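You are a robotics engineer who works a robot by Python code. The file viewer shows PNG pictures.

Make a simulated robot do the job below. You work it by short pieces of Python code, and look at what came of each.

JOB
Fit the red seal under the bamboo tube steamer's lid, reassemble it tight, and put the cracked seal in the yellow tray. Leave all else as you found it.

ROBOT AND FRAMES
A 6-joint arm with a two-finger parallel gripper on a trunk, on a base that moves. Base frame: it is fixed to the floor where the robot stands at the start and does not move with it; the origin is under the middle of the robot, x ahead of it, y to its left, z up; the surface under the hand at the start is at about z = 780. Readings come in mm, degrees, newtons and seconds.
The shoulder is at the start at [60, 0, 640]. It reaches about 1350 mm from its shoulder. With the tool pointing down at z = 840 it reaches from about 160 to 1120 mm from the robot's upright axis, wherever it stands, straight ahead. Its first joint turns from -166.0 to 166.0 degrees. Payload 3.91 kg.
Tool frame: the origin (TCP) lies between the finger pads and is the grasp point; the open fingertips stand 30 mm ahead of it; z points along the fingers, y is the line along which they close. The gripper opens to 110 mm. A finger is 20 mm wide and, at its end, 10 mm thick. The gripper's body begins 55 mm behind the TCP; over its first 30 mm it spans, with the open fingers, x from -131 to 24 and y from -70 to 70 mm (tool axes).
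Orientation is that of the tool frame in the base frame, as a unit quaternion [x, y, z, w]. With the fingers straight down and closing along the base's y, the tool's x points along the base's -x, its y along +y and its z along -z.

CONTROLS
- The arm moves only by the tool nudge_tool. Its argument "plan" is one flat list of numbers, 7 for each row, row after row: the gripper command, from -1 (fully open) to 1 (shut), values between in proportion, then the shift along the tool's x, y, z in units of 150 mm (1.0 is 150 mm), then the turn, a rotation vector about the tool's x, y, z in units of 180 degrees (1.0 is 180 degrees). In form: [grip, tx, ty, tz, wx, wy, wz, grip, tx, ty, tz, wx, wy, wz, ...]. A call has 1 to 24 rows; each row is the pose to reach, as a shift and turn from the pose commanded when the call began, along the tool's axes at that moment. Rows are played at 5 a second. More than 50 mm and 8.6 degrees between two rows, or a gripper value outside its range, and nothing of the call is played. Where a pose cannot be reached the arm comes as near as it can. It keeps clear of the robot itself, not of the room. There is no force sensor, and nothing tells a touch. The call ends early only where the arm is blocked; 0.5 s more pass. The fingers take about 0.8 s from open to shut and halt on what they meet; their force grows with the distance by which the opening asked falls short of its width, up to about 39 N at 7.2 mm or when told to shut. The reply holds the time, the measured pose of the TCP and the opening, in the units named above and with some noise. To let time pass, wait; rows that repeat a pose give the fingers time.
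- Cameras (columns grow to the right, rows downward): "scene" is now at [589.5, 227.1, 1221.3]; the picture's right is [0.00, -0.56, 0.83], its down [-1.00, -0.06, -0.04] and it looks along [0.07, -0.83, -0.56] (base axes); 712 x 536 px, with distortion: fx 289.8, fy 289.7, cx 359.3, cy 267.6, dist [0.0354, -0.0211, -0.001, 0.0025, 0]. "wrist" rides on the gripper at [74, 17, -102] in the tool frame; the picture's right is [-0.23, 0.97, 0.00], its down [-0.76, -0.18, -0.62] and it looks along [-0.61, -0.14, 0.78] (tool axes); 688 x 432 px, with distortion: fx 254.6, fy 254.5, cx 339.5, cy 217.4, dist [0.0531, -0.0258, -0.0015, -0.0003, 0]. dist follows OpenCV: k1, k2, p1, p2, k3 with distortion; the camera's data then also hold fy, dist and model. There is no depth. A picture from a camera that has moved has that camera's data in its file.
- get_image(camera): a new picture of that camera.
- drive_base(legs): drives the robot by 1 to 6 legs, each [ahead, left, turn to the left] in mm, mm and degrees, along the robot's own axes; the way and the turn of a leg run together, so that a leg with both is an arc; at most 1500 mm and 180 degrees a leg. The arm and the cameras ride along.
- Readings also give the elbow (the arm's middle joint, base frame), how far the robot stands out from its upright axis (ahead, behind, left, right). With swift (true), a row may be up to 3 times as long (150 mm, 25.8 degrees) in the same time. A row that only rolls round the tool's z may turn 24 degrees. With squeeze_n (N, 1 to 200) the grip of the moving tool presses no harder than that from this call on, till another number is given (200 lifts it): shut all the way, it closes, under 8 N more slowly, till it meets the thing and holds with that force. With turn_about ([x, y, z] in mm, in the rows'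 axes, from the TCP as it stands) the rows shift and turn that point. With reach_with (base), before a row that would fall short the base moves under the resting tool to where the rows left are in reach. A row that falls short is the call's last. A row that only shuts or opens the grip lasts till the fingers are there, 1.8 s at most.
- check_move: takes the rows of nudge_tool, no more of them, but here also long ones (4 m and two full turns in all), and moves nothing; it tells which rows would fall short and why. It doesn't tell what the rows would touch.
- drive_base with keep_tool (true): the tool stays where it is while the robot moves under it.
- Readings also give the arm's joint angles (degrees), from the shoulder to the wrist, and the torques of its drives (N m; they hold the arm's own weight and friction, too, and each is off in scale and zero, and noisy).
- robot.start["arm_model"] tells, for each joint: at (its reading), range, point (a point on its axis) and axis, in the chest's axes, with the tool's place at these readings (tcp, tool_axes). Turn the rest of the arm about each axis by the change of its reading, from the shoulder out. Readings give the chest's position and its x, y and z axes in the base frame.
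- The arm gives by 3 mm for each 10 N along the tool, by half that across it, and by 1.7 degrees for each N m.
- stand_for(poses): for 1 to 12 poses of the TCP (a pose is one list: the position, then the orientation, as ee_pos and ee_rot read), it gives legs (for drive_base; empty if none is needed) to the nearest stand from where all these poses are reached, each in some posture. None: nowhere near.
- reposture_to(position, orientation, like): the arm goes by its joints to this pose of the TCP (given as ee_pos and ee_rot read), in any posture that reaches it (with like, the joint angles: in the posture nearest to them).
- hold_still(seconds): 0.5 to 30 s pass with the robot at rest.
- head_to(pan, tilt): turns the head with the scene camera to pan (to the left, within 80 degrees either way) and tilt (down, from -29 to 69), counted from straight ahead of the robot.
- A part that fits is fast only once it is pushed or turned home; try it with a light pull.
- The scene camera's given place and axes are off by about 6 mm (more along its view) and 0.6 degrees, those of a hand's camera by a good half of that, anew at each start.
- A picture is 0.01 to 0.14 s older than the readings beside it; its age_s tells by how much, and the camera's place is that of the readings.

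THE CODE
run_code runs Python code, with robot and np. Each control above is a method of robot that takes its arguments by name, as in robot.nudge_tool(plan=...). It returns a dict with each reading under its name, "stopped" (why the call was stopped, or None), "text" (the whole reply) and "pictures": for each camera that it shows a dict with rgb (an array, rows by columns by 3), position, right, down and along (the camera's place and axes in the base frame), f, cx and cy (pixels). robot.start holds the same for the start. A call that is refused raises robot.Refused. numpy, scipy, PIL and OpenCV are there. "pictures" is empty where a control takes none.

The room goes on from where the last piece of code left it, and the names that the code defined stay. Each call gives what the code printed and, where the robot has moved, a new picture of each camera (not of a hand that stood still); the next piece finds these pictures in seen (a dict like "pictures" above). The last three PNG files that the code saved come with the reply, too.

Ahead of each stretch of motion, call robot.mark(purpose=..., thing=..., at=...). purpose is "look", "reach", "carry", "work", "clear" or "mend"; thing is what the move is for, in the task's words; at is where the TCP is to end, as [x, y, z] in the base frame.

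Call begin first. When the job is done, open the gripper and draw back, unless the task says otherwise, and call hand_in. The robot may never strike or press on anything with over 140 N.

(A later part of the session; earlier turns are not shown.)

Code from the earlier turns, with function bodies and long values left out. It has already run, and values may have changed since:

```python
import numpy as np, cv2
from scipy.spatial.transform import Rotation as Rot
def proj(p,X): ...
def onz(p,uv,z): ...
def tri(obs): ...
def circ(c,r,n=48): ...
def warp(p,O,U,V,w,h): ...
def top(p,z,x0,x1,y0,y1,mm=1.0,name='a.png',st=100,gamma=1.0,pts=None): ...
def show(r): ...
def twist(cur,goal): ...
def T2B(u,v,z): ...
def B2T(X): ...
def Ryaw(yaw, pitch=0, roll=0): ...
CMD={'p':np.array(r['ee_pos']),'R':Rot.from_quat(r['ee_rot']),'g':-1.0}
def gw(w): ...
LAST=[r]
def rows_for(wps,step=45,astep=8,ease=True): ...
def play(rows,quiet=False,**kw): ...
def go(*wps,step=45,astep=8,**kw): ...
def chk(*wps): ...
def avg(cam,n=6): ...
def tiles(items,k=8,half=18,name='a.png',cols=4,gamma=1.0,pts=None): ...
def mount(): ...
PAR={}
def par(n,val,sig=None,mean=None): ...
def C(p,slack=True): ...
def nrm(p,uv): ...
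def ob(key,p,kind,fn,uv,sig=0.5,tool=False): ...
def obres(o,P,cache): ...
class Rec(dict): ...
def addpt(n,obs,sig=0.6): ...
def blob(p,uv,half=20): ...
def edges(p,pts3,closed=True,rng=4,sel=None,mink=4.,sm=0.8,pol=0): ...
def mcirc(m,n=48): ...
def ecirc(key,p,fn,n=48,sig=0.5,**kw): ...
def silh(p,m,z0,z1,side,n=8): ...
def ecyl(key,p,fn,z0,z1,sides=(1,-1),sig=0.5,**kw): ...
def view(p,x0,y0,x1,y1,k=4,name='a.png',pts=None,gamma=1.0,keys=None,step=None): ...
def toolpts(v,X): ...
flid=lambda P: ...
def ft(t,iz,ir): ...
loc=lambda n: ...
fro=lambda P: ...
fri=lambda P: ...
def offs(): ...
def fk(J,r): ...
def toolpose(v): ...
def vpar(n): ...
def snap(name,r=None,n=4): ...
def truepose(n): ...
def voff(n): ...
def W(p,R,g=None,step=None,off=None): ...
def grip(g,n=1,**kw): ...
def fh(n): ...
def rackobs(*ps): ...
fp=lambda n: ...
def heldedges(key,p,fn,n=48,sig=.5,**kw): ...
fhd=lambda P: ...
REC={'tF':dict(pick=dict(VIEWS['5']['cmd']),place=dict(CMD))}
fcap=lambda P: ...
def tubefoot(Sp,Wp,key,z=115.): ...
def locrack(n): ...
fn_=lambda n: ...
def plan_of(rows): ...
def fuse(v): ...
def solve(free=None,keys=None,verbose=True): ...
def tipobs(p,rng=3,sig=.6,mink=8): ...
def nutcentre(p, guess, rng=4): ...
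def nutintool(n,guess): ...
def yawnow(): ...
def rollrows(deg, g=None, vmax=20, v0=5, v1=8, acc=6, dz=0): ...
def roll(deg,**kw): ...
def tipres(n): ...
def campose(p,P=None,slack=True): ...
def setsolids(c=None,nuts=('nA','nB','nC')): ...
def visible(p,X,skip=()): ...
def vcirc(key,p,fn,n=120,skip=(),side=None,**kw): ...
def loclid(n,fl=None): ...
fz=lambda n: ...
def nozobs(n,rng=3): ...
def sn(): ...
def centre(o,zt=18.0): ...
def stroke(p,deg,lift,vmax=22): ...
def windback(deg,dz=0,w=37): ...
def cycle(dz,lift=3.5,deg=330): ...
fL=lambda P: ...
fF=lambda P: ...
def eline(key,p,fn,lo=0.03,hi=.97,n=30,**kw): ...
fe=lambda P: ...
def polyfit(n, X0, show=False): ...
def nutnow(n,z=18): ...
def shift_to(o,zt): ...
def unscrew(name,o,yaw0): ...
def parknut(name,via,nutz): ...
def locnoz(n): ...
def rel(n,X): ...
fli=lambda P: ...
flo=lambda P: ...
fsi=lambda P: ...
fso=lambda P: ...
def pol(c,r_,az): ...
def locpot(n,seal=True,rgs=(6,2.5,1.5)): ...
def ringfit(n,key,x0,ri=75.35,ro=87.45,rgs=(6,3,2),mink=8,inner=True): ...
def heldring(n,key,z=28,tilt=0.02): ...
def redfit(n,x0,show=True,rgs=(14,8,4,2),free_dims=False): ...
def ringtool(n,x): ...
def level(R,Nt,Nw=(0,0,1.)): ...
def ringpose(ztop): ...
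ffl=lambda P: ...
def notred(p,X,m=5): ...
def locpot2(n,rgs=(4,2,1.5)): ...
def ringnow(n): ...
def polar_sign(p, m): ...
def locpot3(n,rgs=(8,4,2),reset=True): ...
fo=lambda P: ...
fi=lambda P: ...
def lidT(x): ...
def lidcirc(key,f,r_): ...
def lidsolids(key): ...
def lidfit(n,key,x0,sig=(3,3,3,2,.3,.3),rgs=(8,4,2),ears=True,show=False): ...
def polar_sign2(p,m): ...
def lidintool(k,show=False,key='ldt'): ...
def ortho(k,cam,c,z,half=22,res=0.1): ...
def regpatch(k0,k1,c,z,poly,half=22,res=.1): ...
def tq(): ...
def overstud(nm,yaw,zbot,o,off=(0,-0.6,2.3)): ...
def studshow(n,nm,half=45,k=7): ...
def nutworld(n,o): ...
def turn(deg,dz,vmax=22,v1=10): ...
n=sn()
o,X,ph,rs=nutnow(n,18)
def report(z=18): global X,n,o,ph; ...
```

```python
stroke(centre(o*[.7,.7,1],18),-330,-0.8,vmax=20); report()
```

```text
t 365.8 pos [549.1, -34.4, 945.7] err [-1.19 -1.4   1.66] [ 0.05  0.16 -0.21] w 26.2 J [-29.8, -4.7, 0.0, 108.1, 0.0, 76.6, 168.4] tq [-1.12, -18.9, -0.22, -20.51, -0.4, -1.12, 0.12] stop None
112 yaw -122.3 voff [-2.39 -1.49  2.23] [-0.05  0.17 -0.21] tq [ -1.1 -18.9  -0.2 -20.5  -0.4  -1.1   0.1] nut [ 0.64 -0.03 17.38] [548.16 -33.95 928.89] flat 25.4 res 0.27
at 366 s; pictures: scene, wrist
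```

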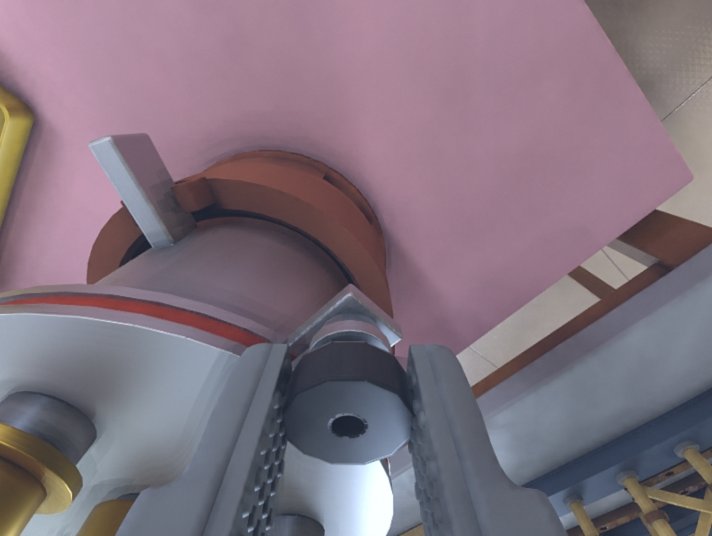

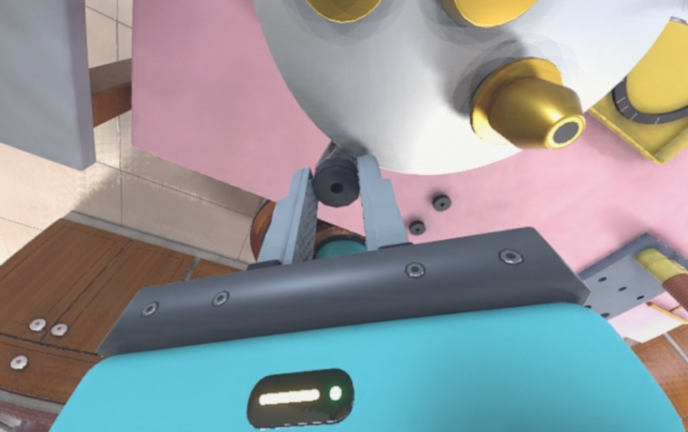

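```python
windback(330,dz=0.5); report()
def j7(): return LAST[0]['joint torques'][6]
def yerr(): return np.degrees((Rot.from_quat(LAST[0]['ee_rot'])*CMD['R'].inv()).as_rotvec())[2]
stroke(centre(o*[.7,.7,1],17.8),-150,-0.3,vmax=20); done=150
while abs(j7())<0.3 and done<330:
    roll(-90,v0=10,vmax=16,v1=10); done+=90
print(done); report()
```

```text
t 369.9 pos [549.8, -33.0, 947.2] err [-0.49  0.    2.66] [0.17 0.28 0.07] w 36.9 J [-29.7, -4.6, 0.0, 107.9, 0.2, 76.6, -162.1] tq [-0.95, -21.33, -0.34, -18.96, -0.19, -0.14, 0.15] stop None
113 yaw -152.3 voff [-0.53  0.22  2.65] [0.16 0.24 0.13] tq [ -1.  -21.3  -0.3 -19.   -0.2  -0.1   0.2] nut [-1.6   0.54 18.06] [548.52 -33.95 929.13] flat 27.9 res 0.31
t 372.9 pos [547.7, -34.8, 946.2] err [-1.77 -0.95  2.22] [-0.1  -0.06 -0.06] w 26.0 J [-29.9, -4.8, 0.0, 108.2, -0.2, 76.6, -11.6] tq [-0.58, -18.55, -0.11, -20.86, -0.18, -1.42, 0.05] stop None
t 374.7 pos [547.7, -33.0, 946.8] err [-1.77  0.85  2.82] [0.06 0.22 0.03] w 26.0 J [-29.8, -4.7, 0.0, 108.1, 0.2, 76.7, 78.2] tq [2.46, -19.76, -0.15, -19.96, -2.02, -1.03, 0.03] stop None
t 376.5 pos [547.9, -32.0, 946.5] err [-1.57  1.85  2.52] [ 0.3   0.17 -0.06] w 26.0 J [-29.7, -4.9, 0.0, 108.2, 0.2, 76.3, 168.0] tq [1.9, -20.42, -0.16, -18.31, -1.13, 0.44, 0.04] stop None
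330
114 yaw -122.3 voff [-1.34  0.75  2.05] [ 0.31  0.09 -0.01] tq [  1.9 -20.4  -0.2 -18.3  -1.1   0.4   0. ] nut [-1.09 -0.05 18.21] [547.48 -33.9  927.82] flat 25.8 res 0.28
at 376 s; pictures: scene, wrist
```

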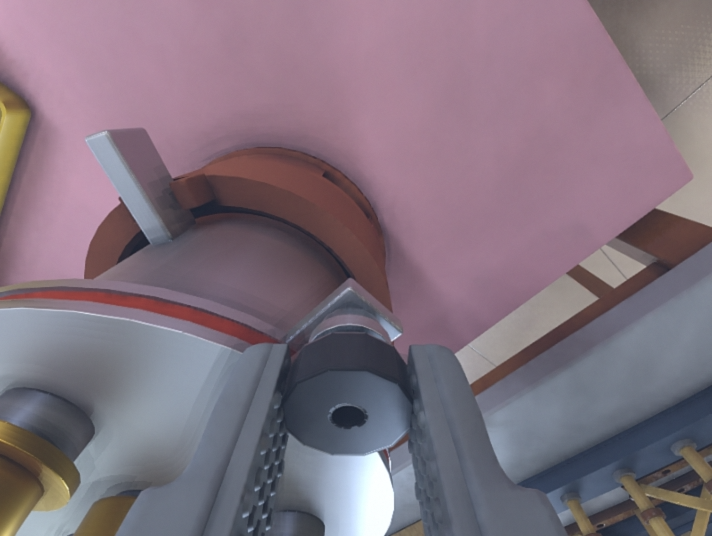

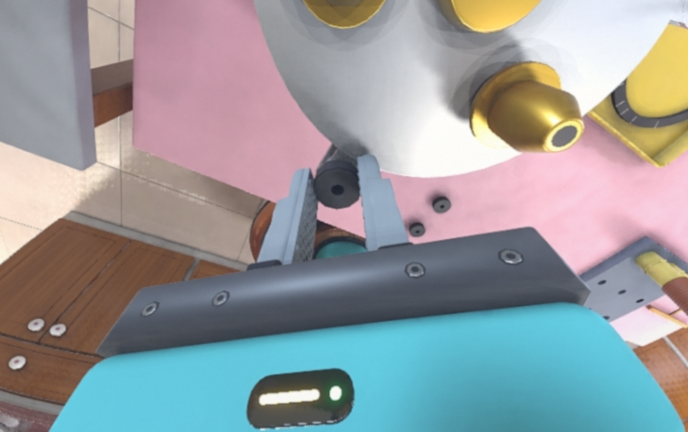

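```python
windback(330,dz=0); report()
stroke(centre(o*[.7,.7,1],17.8),-90,0,vmax=16); done=90
while abs(j7())<0.3 and done<330:
    roll(-40,v0=10,vmax=14,v1=8); done+=40
print(done); report()
```

```text
t 380.7 pos [547.9, -32.1, 946.9] err [-1.57  1.75  2.92] [ 0.14 -0.08  0.07] w 37.3 J [-29.8, -4.9, 0.0, 108.2, 0.1, 76.3, -162.0] tq [-1.63, -20.55, -0.06, -19.52, -0.29, -0.1, 0.09] stop None
115 yaw -152.3 voff [-1.24  0.94  2.88] [ 0.2  -0.06  0.12] tq [ -1.6 -20.6  -0.1 -19.5  -0.3  -0.1   0.1] nut [-1.02  0.56 18.7 ] [547.61 -33.83 928.15] flat 27.3 res 0.23
t 383.3 pos [548.5, -34.4, 945.6] err [-0.52  0.14  2.52] [-0.22 -0.14 -0.37] w 26.2 J [-29.8, -4.8, 0.0, 108.2, -0.2, 76.5, -71.4] tq [-0.64, -19.66, -0.11, -20.01, -0.37, -0.93, 0.05] stop None
t 384.5 pos [548.4, -34.0, 945.5] err [-0.62  0.54  2.42] [-0.16  0.02 -0.04] w 26.2 J [-29.9, -4.8, 0.0, 108.2, -0.1, 76.5, -31.8] tq [-1.81, -18.34, -0.32, -18.65, 0.11, -0.75, 0.2] stop None
t 385.7 pos [547.5, -33.6, 945.5] err [-1.52  0.94  2.42] [-0.11  0.33  0.84] w 26.3 J [-29.8, -4.8, 0.0, 108.2, 0.1, 76.6, 7.1] tq [1.29, -18.92, -0.19, -18.2, -0.54, -0.6, 0.62] stop None
170
116 yaw 37.7 voff [-1.31  1.    2.42] [-0.06  0.26  0.95] tq [  1.3 -18.9  -0.2 -18.2  -0.5  -0.6   0.6] nut [-0.63 -0.01 18.54] [548.13 -33.17 926.95] flat 12.2 res 0.30
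at 386 s; pictures: scene, wrist
```

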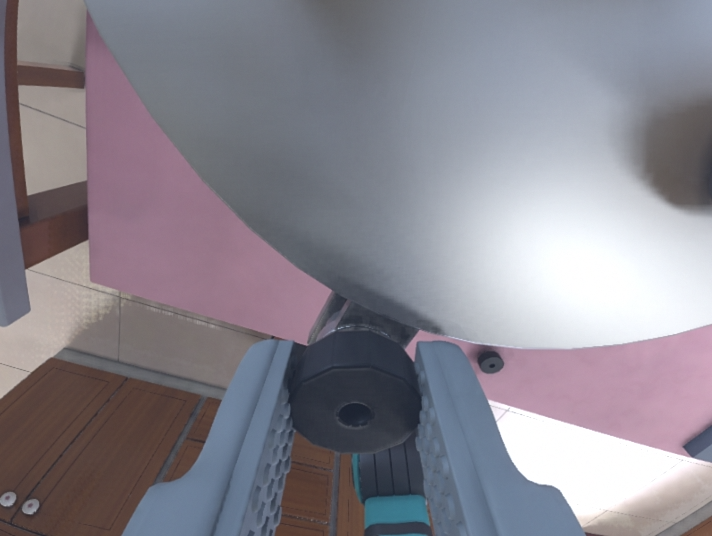

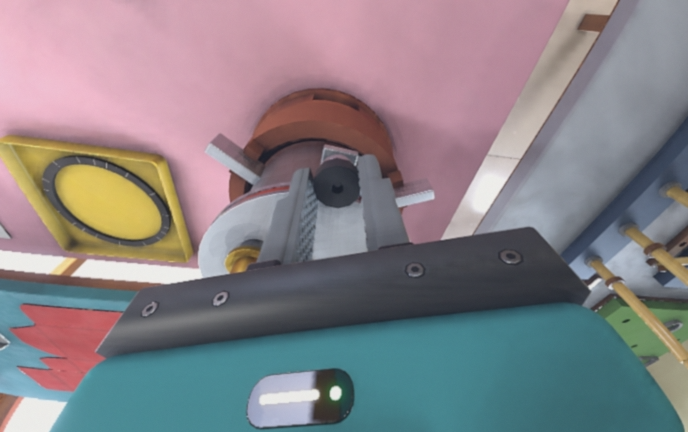

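```python
roll(-12,v0=4,vmax=4,v1=4); report(); polyfit(n,X,show=True)
```

```text
t 386.7 pos [547.3, -33.8, 945.6] err [-1.72  0.74  2.52] [0.34 0.08 0.65] w 26.9 J [-29.8, -4.9, 0.0, 108.4, 0.3, 76.3, 19.5] tq [0.24, -19.65, -0.34, -17.1, -0.68, -0.25, 0.48] stop None
117 yaw 25.7 voff [-1.82  1.01  2.58] [0.3  0.08 0.61] tq [  0.2 -19.6  -0.3 -17.1  -0.7  -0.2   0.5] nut [-1.32  0.14 18.39] [548.29 -32.72 927.27] flat 8.7 res 0.22
at 387 s; pictures: scene, wrist, a.png
```

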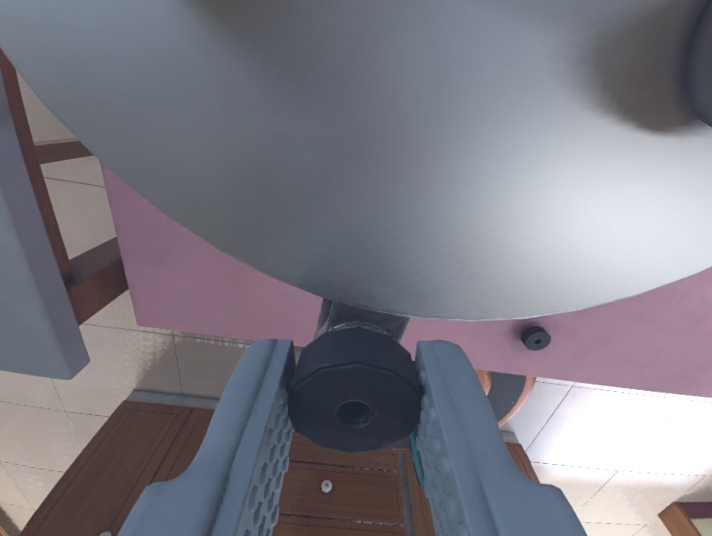

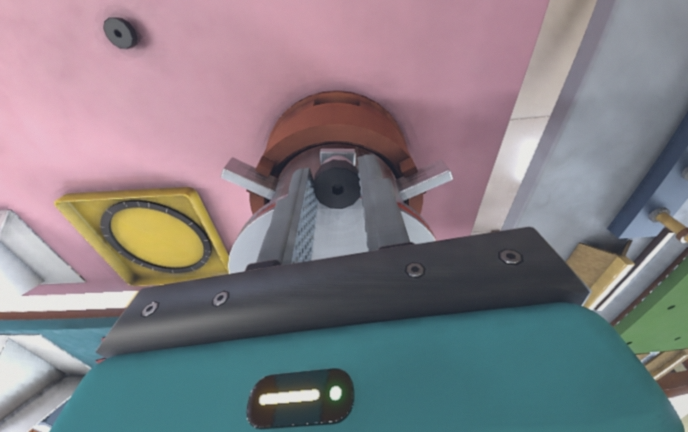

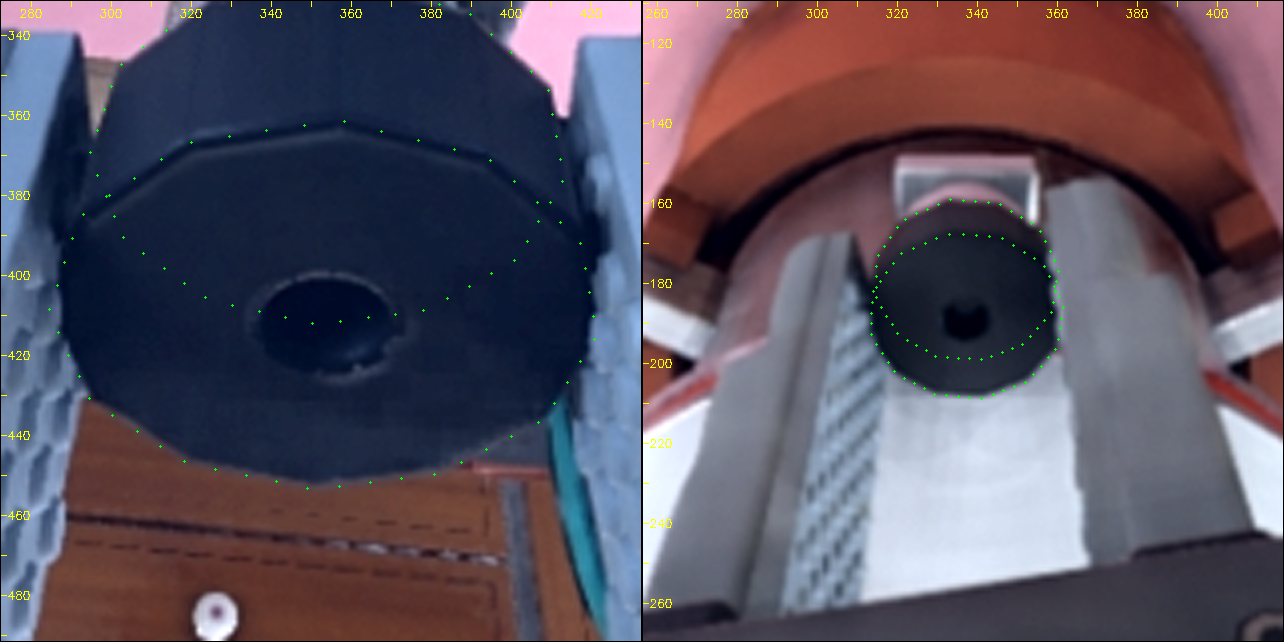

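```python
roll(-23,v0=8,vmax=8,v1=5); report(); polyfit(n,X,show=True)
```

```text
t 388.1 pos [547.9, -33.6, 946.7] err [-1.12  0.94  3.62] [0.23 0.01 0.62] w 26.2 J [-29.8, -4.9, 0.0, 108.3, 0.0, 76.2, 42.5] tq [2.04, -21.0, -0.27, -18.57, -1.17, -0.5, 0.49] stop None
118 yaw 2.7 voff [-1.11  0.55  2.6 ] [ 0.15 -0.09  0.68] tq [  2.  -21.   -0.3 -18.6  -1.2  -0.5   0.5] nut [-0.67  0.03 18.24] [548.61 -33.87 927.44] flat 8.0 res 0.22
at 388 s; pictures: scene, wrist, a.png
```

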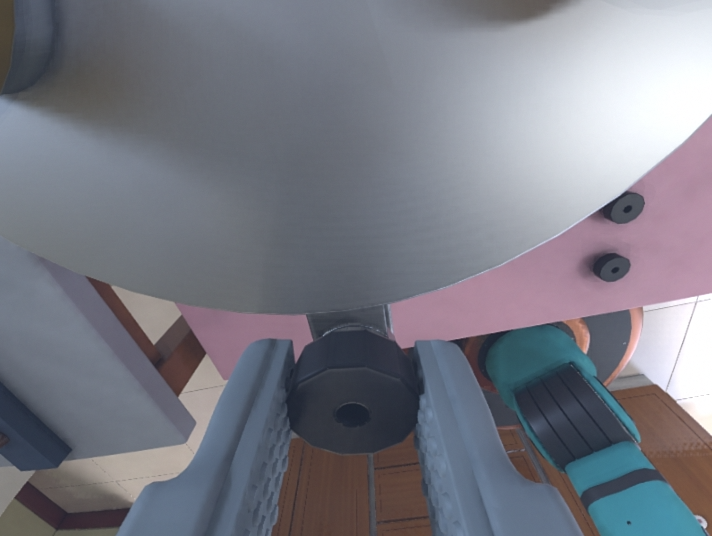

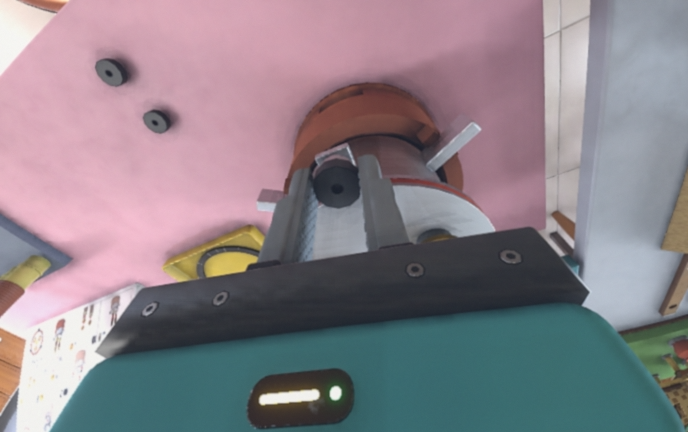

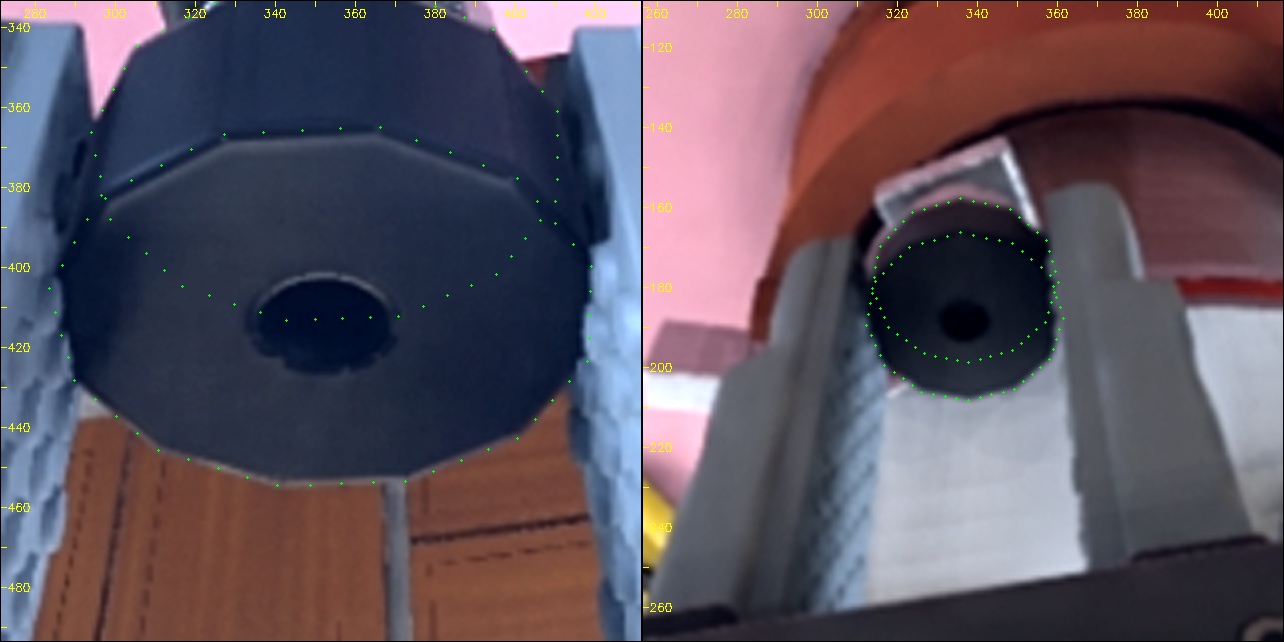

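```python
REC['nA']['tight']=(X.copy(),ph)
robot.mark(purpose='clear',thing='lid nut',at=[547.9,-34.1,985])
p0=CMD['p'].copy(); R0=CMD['R']
play([(p0,R0,gw(40))])
tp=np.r_[REC['nB']['tablepos'][:2],0]+[0,0.3,0]; R100=Ryaw(100)
robot.mark(purpose='reach',thing='lid nut',at=[tp[0],tp[1],732])
wps=[(p0+[0,0,28],R0,gw(42),28),([520,-140,990],Ryaw(40),gw(42)),([492,-262,945],Ryaw(80),gw(42)),([tp[0],tp[1],820],R100,gw(42)),([tp[0],tp[1],760],R100,gw(42),35),([tp[0],tp[1],732],R100,gw(42),14)]
chk(*wps); go(*wps)
report(19)
```

```text
t 388.6 pos [548.4, -35.5, 944.7] err [-0.62 -0.96  1.62] [0.11 0.   0.05] w 40.2 J [-29.8, -5.0, 0.0, 108.4, 0.0, 76.3, 43.1] tq [-1.68, -21.46, -0.07, -19.3, -0.42, -0.19, 0.06] stop None
20 every row is in reach
t 393.0 pos [487.9, -288.5, 733.7] err [-0.15 -2.4   1.7 ] [ 0.35 -0.29  0.3 ] w 41.9 J [-6.9, -17.1, 0.0, 142.5, 0.2, 54.2, -77.2] tq [-1.61, -6.44, -0.16, -16.63, -0.16, -0.27, 0.11] stop None
119 yaw 100.0 voff [ 0.05 -1.54  1.97] [ 0.31 -0.26  0.24] tq [ -1.6  -6.4  -0.2 -16.6  -0.2  -0.3   0.1] nut [-0.87  0.91 20.18] [ 487.14 -286.84  713.79] flat 10.4 res 0.32
at 393 s; pictures: scene, wrist
```

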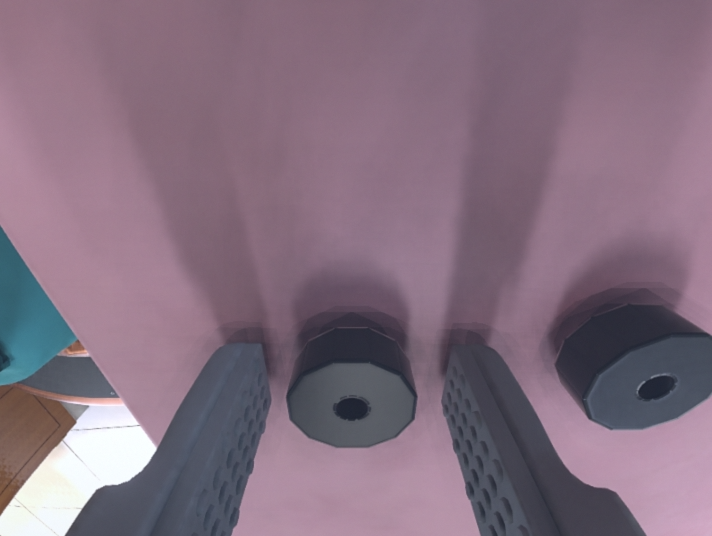

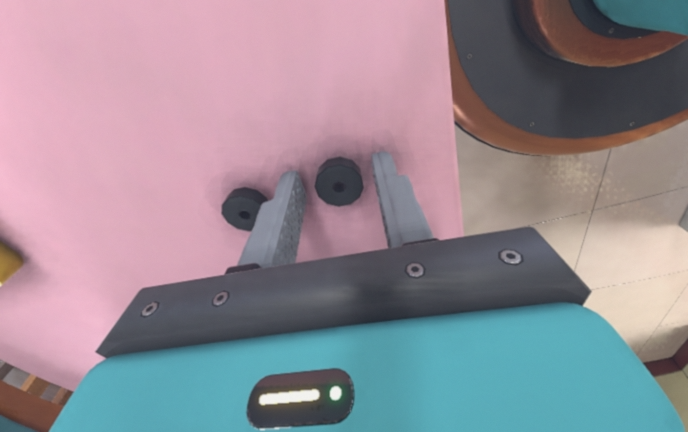

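```python
p=centre(o,18.0)
play([(p,R100,gw(34)),(p,R100,1.0),(p,R100,1.0)])
report(19); NUTO=o.copy()
assert abs(LAST[0]['width']-26.3)<0.8 and np.hypot(*NUTO[:2])<2
pH,RH=overstud('nB',207.7,935,NUTO,off=(-1.0,-0.3,2.8))
robot.mark(purpose='carry',thing='lid nut',at=[680.5,87.4,951])
p0=CMD['p']
wps=[(p0+[0,0,25],R100,1.0,25),(p0+[8,16,150],Ryaw(116),1.0),([545,-165,1005],Ryaw(146),1.0),([610,-45,1025],Ryaw(172),1.0),([672,70,1015],Ryaw(200),1.0),(pH,RH,1.0,30)]
chk(*wps)
go(*wps)
report(19); studshow(n,'nB')
```

```text
t 393.8 pos [487.9, -286.8, 734.7] err [ 0.9  -1.4   4.88] [ 0.26 -0.22  0.3 ] w 26.0 J [-7.1, -17.1, 0.0, 142.6, 0.2, 54.1, -77.1] tq [-1.27, -4.08, -0.11, -14.23, -0.15, -0.13, 0.1] stop None
120 yaw 100.0 voff [ 0.82 -0.83  4.12] [ 0.28 -0.24  0.22] tq [ -1.3  -4.1  -0.1 -14.2  -0.2  -0.1   0.1] nut [-0.81 -0.08 19.49] [ 487.83 -285.33  714.45] flat 10.3 res 0.33
18 every row is in reach
t 398.6 pos [682.3, 84.6, 969.4] err [ 0.06 -3.35  2.51] [-0.   -0.   -0.04] w 26.0 J [-28.8, 12.0, 0.0, 86.1, 0.0, 81.6, -162.8] tq [-0.92, -38.47, -0.2, -19.04, -0.18, -0.19, 0.05] stop None
121 yaw -152.3 voff [ 0.11 -2.33  2.71] [ 0.01  0.02 -0.03] tq [ -0.9 -38.5  -0.2 -19.   -0.2  -0.2   0. ] nut [-0.86  0.11 19.59] [681.63  85.13 950.  ] flat 28.0 res 0.11
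at 399 s; pictures: scene, wrist, a.png
```

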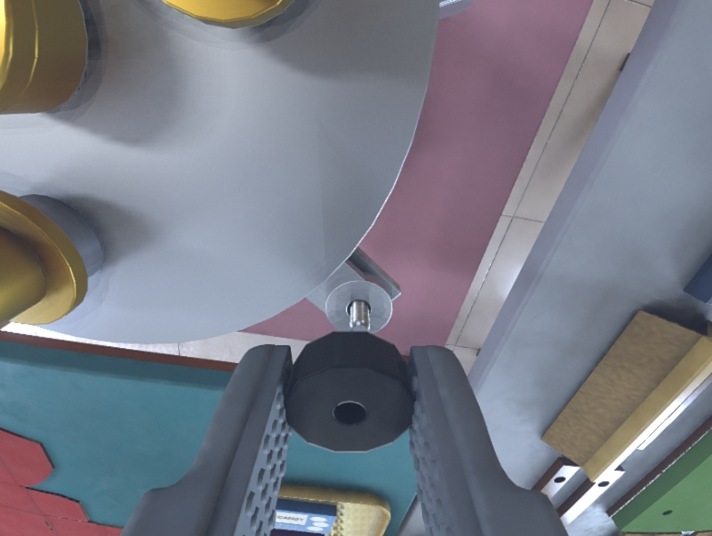

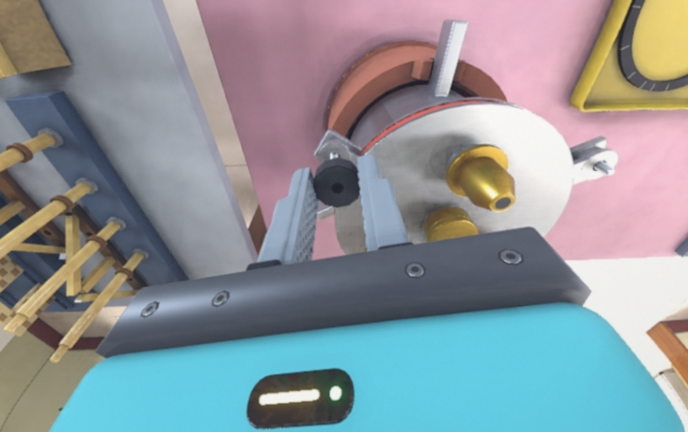

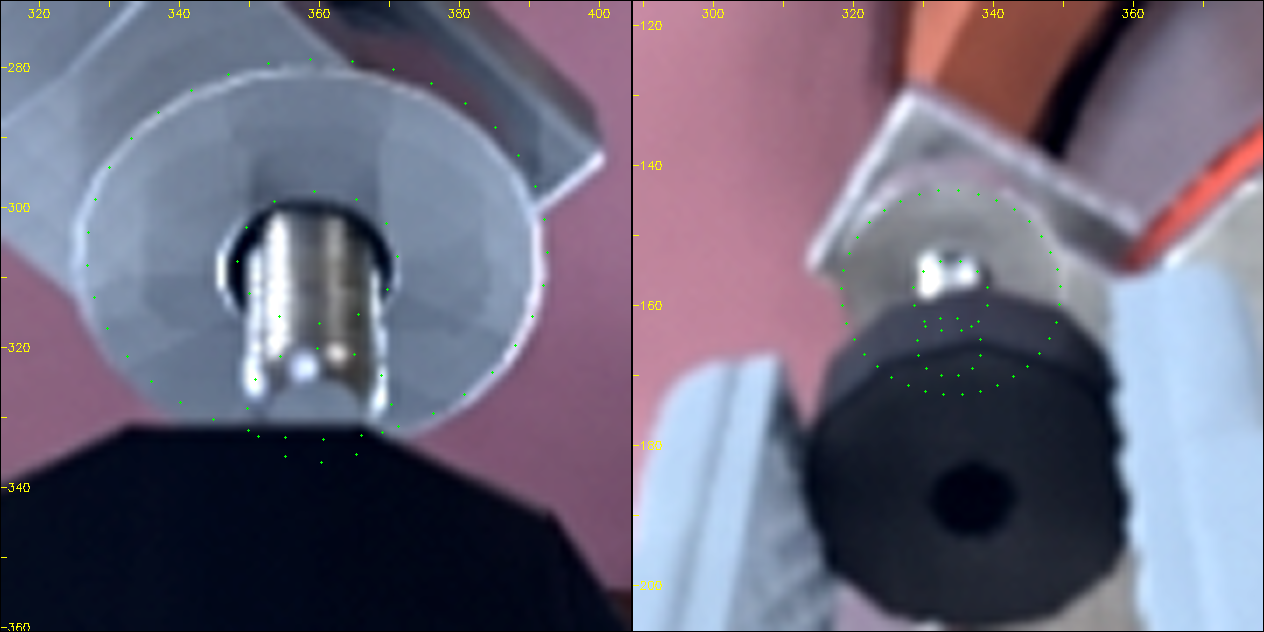

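```python
NUTO=(NUTO+o)/2; X=nutworld(n,NUTO); TG=PAR['nB'][:2]+[.45,.25]
d=np.r_[TG-X[:2],924.5+15.2-X[2]]; print(d)
p1=CMD['p']+d+0.4*np.r_[voff(n)[0][:2]-[-.5,-0.5],0]
go((p1+[0,0,4],RH,1.0,8),(p1,RH,1.0,5))
n=sn(); print(n,truepose(n)[0],voff(n),tq()); print(nutworld(n,NUTO)-np.r_[TG,923+15.2]); studshow(n,'nB',half=60,k=5)
```

```text
[ -0.67   2.37 -10.35]
t 399.3 pos [682.4, 88.0, 958.7] err [ 0.59 -1.58  2.17] [-0.   -0.   -0.04] w 26.0 J [-29.0, 12.2, 0.0, 87.0, 0.0, 80.6, -162.6] tq [-1.69, -38.26, -0.25, -19.63, -0.26, 0.0, 0.15] stop None
122 [681.51  88.47 958.79] (array([-0.3 , -1.12,  2.26]), array([-0.02,  0.02, -0.03])) [ -1.7 -38.3  -0.2 -19.6  -0.3   0.    0.2]
[-0.17  0.47  1.05]
at 399 s; pictures: scene, wrist, a.png
```

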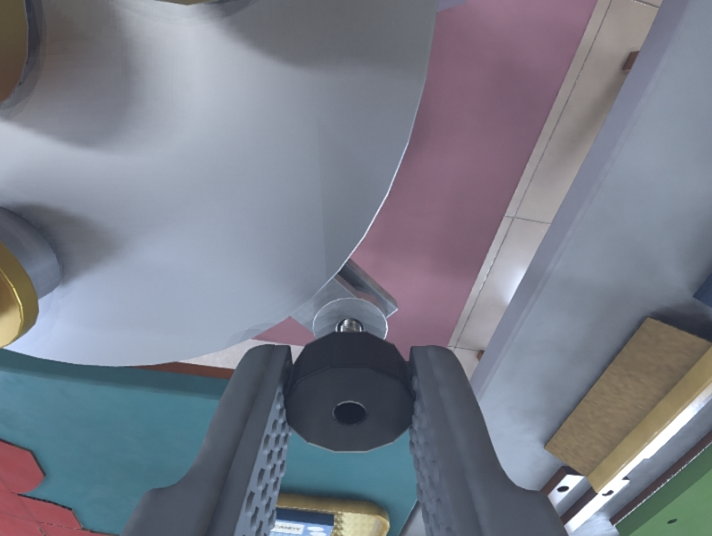

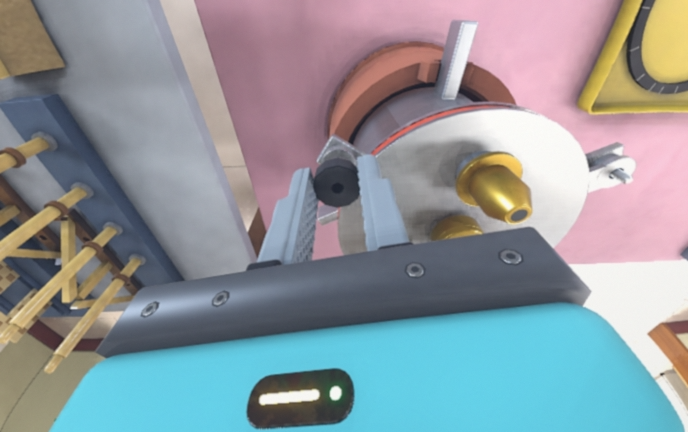

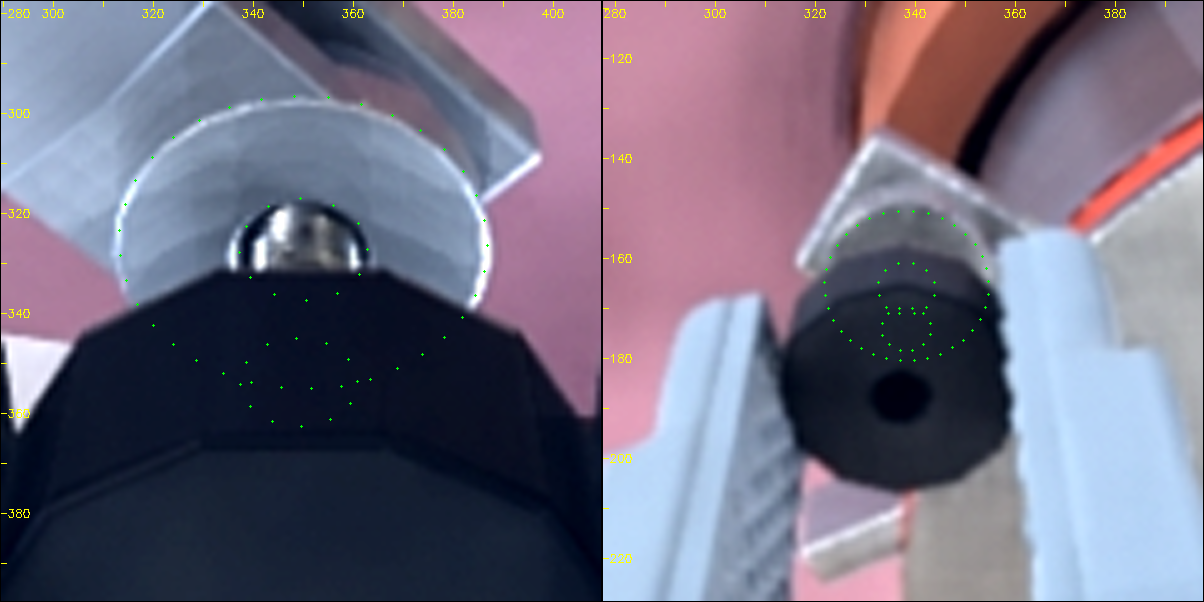

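```python
p1=CMD['p']+[0,-0.5,-9.0]
go((p1,RH,1.0,3))
report(19.5)
if X[2]<933.2:
    robot.mark(purpose='work',thing='lid nut',at=[680.5,87.4,946])
    turn(-330,-0.8); report(19.5)
```

```text
t 400.6 pos [682.6, 87.8, 951.7] err [ 0.79 -1.28  4.17] [ 0.11  0.03 -0.04] w 26.0 J [-29.0, 12.2, 0.0, 87.8, 0.0, 79.7, -162.6] tq [-1.36, -38.2, -0.15, -18.87, -0.47, 0.07, 0.09] stop None
123 yaw -152.3 voff [-0.58 -0.8   3.4 ] [ 0.09  0.04 -0.03] tq [ -1.4 -38.2  -0.2 -18.9  -0.5   0.1   0.1] nut [-0.83  0.06 19.61] [680.5   87.87 931.32] flat 27.7 res 0.25
t 404.7 pos [681.8, 88.5, 949.4] err [-0.01 -0.58  2.67] [0.1  0.06 0.1 ] w 26.0 J [-29.0, 12.3, 0.0, 87.9, 0.0, 79.5, 167.3] tq [-0.67, -36.59, -0.25, -16.23, -0.3, 0.45, 0.01] stop None
124 yaw -122.3 voff [-0.29 -0.5   2.92] [ 0.07 -0.02  0.16] tq [ -0.7 -36.6  -0.2 -16.2  -0.3   0.4   0. ] nut [-0.81  0.16 19.54] [681.23  87.84 930.11] flat 27.9 res 0.31
at 405 s; pictures: scene, wrist
```

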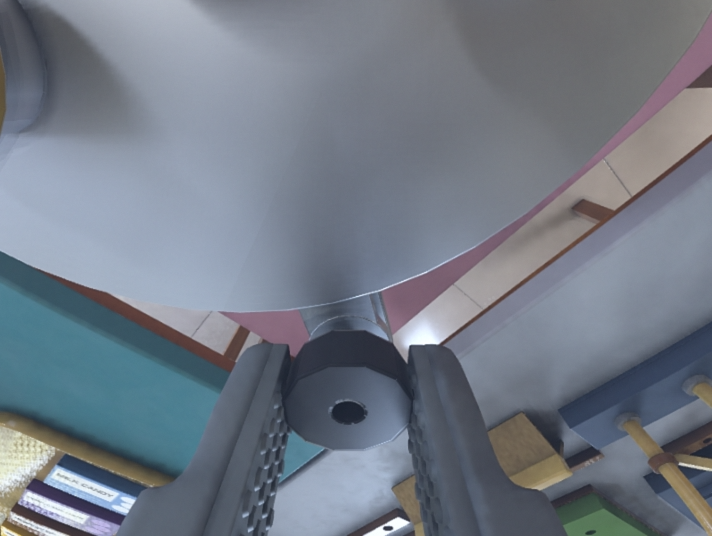

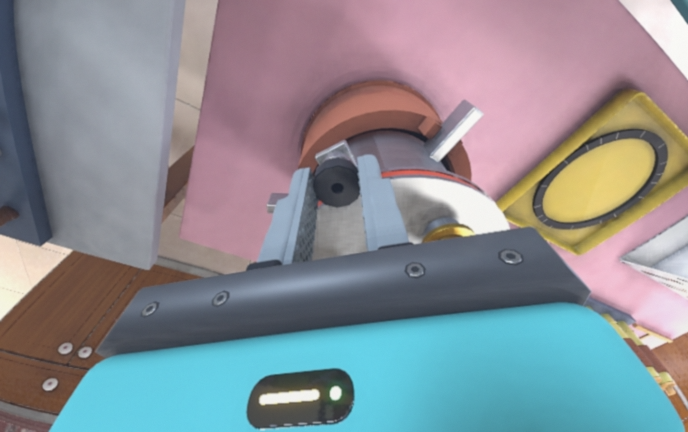

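```python
for i in range(3):
    windback(330,dz=-1.0 if i==0 else 0); report()
    assert np.hypot(*o[:2])<3 and 16<o[2]<21
    stroke(centre(o*[.7,.7,1],18.2),-330,-0.8,vmax=22); print('J7',j7(),'yerr',yerr())
    if abs(j7())>0.3: break
report()
```

```text
t 409.2 pos [682.1, 87.7, 948.1] err [ 0.29 -1.38  2.37] [0.11 0.03 0.21] w 37.2 J [-28.8, 12.3, 0.0, 88.0, 0.2, 79.4, -163.0] tq [-1.25, -38.4, -0.34, -19.02, -0.2, -0.16, 0.11] stop None
125 yaw -152.3 voff [-0.01 -1.23  2.45] [0.17 0.14 0.22] tq [ -1.2 -38.4  -0.3 -19.   -0.2  -0.2   0.1] nut [-0.8  -0.81 17.93] [680.67  88.25 930.26] flat 27.9 res 0.30
t 414.3 pos [680.8, 88.7, 947.5] err [-0.25 -0.63  2.29] [-0.06  0.1  -0.06] w 25.9 J [-29.0, 12.3, 0.0, 88.1, 0.1, 79.4, 167.4] tq [-1.39, -40.4, -0.17, -22.54, -0.08, -0.43, 0.06] stop None
J7 0.06 yerr -0.05832809221240576
t 418.4 pos [680.7, 88.8, 947.9] err [-0.35 -0.53  2.69] [0.33 0.08 0.18] w 37.2 J [-29.0, 12.1, 0.0, 88.3, 0.2, 79.1, -162.8] tq [-1.35, -37.74, -0.07, -19.63, -0.31, -0.06, 0.12] stop None
126 yaw -152.3 voff [-0.36 -0.95  2.9 ] [ 0.37 -0.01  0.2 ] tq [ -1.4 -37.7  -0.1 -19.6  -0.3  -0.1   0.1] nut [ 0.28 -0.23 18.77] [680.83  88.83 929.34] flat 27.9 res 0.32
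t 423.3 pos [680.6, 88.9, 945.3] err [-0.55 -0.66  1.47] [ 0.1   0.06 -0.21] w 26.1 J [-29.0, 12.2, 0.0, 88.3, 0.0, 79.2, 167.8] tq [-2.99, -40.82, -0.21, -18.86, -0.04, 0.66, 0.05] stop None
J7 0.05 yerr -0.21392865544402773
t 427.4 pos [679.7, 88.7, 945.9] err [-1.45 -0.86  2.07] [0.08 0.14 0.21] w 37.0 J [-28.9, 12.2, 0.0, 88.3, 0.2, 79.3, -162.9] tq [-1.32, -38.21, -0.44, -19.12, -0.29, -0.07, 0.11] stop None
127 yaw -152.3 voff [-1.23 -1.55  2.61] [0.16 0.15 0.18] tq [ -1.3 -38.2  -0.4 -19.1  -0.3  -0.1   0.1] nut [ 0.33 -0.67 18.26] [679.86  88.81 928.19] flat 27.6 res 0.31
t 432.4 pos [680.7, 88.7, 944.2] err [-0.44 -1.38  1.22] [ 0.    0.   -0.06] w 26.1 J [-29.0, 12.3, 0.0, 88.3, 0.0, 79.3, 167.6] tq [-1.66, -38.24, -0.33, -20.82, -0.18, -0.48, 0.11] stop None
J7 0.11 yerr -0.05832811166093408
128 yaw -122.3 voff [-0.95 -1.51  1.96] [-0.03  0.09 -0.06] tq [ -1.7 -38.2  -0.3 -20.8  -0.2  -0.5   0.1] nut [ 0.27  0.1  17.5 ] [680.39  88.73 927.43] flat 26.2 res 0.31
at 432 s; pictures: scene, wrist
```

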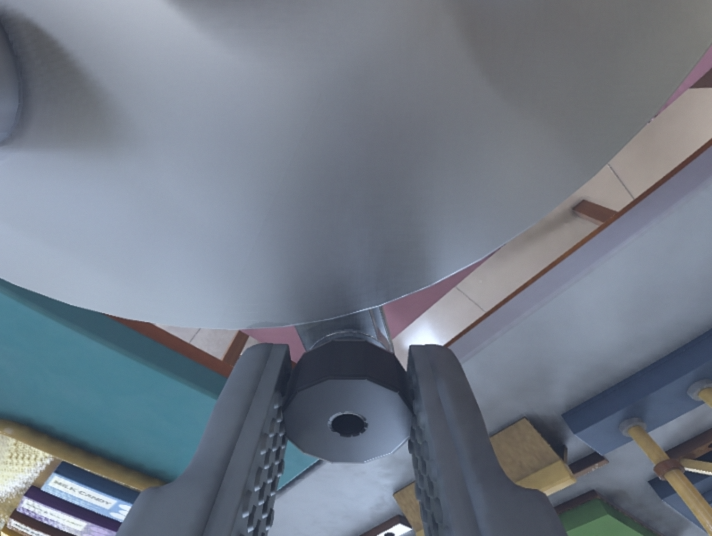

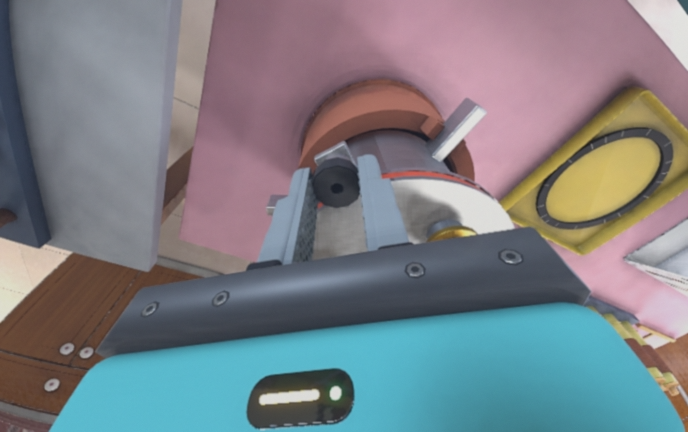

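```python
windback(330,dz=0.5); report()
stroke(centre(o*[.7,.7,1],18.0),-140,0,vmax=18); done=140; report()
while abs(j7())<0.35 and done<300:
    roll(-15,v0=8,vmax=8,v1=7); done+=15; report()
print(done)
```

```text
t 436.5 pos [681.2, 88.9, 945.5] err [ 0.06 -1.18  2.02] [ 0.17 -0.19  0.18] w 37.0 J [-29.1, 12.3, 0.0, 88.3, -0.1, 79.1, -162.6] tq [-1.58, -38.1, -0.1, -19.51, -0.28, -0.03, 0.11] stop None
129 yaw -152.3 voff [-0.39 -0.68  2.21] [ 0.06 -0.09  0.19] tq [ -1.6 -38.1  -0.1 -19.5  -0.3  -0.    0.1] nut [-0.46  0.88 17.82] [680.77  88.43 927.86] flat 27.6 res 0.33
t 439.8 pos [681.5, 88.5, 945.7] err [ 0.36 -0.89  2.05] [ 0.16 -0.03  0.13] w 26.0 J [-29.1, 12.3, 0.0, 88.3, 0.0, 79.1, -22.7] tq [-1.23, -40.37, 0.05, -18.79, -0.1, 0.37, 0.34] stop None
130 yaw 67.7 voff [ 0.31 -0.43  2.04] [ 0.1  -0.04  0.14] tq [ -1.2 -40.4   0.  -18.8  -0.1   0.4   0.3] nut [ 0.65 -0.05 18.44] [681.26  88.37 927.25] flat 8.1 res 0.17
t 440.8 pos [681.1, 88.9, 946.1] err [-0.04 -0.49  2.45] [0.   0.   0.69] w 26.0 J [-29.1, 12.3, 0.0, 88.3, -0.1, 79.1, -8.2] tq [-1.31, -40.7, -0.05, -18.98, -0.21, 0.29, 0.42] stop None
131 yaw 52.7 voff [ 0.13 -0.57  1.71] [ 0.05 -0.06  0.7 ] tq [ -1.3 -40.7  -0.  -19.   -0.2   0.3   0.4] nut [ 0.51 -0.03 18.41] [681.    88.4  926.96] flat 23.8 res 0.12
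155
at 441 s; pictures: scene, wrist
```

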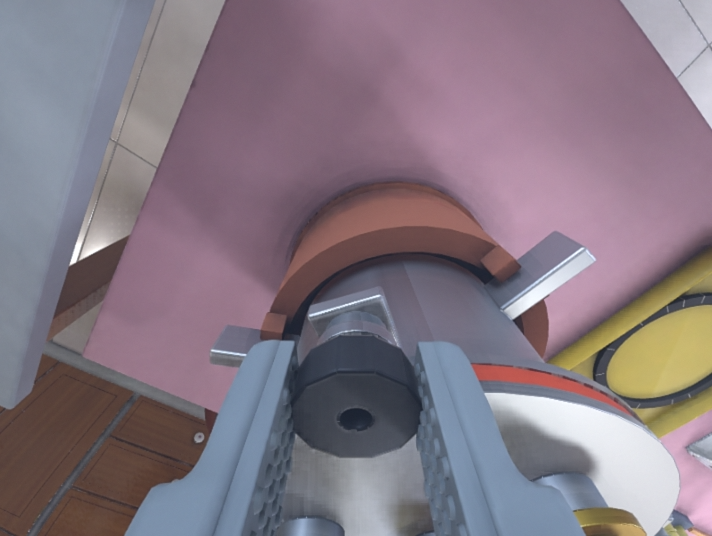

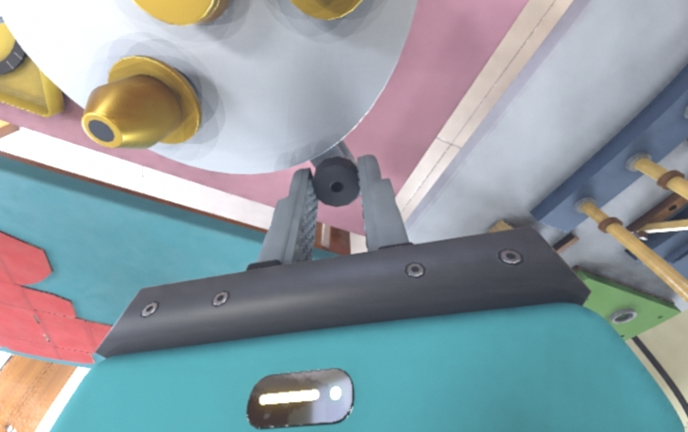

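```python
roll(-22,v0=8,vmax=8,v1=5); report(); polyfit(n,X,show=True)
```

```text
t 442.0 pos [680.9, 88.4, 946.1] err [-0.24 -0.99  2.45] [-0.25  0.05  0.88] w 26.3 J [-29.1, 12.3, 0.0, 88.3, -0.2, 79.2, 13.7] tq [-2.45, -40.13, -0.09, -19.72, 0.64, -0.15, 0.71] stop None
132 yaw 30.7 voff [ 0.02 -0.88  2.38] [-0.21 -0.05  0.86] tq [ -2.4 -40.1  -0.1 -19.7   0.6  -0.2   0.7] nut [ 0.09 -0.01 18.39] [681.11  88.39 927.65] flat 6.8 res 0.16
at 442 s; pictures: scene, wrist, a.png
```

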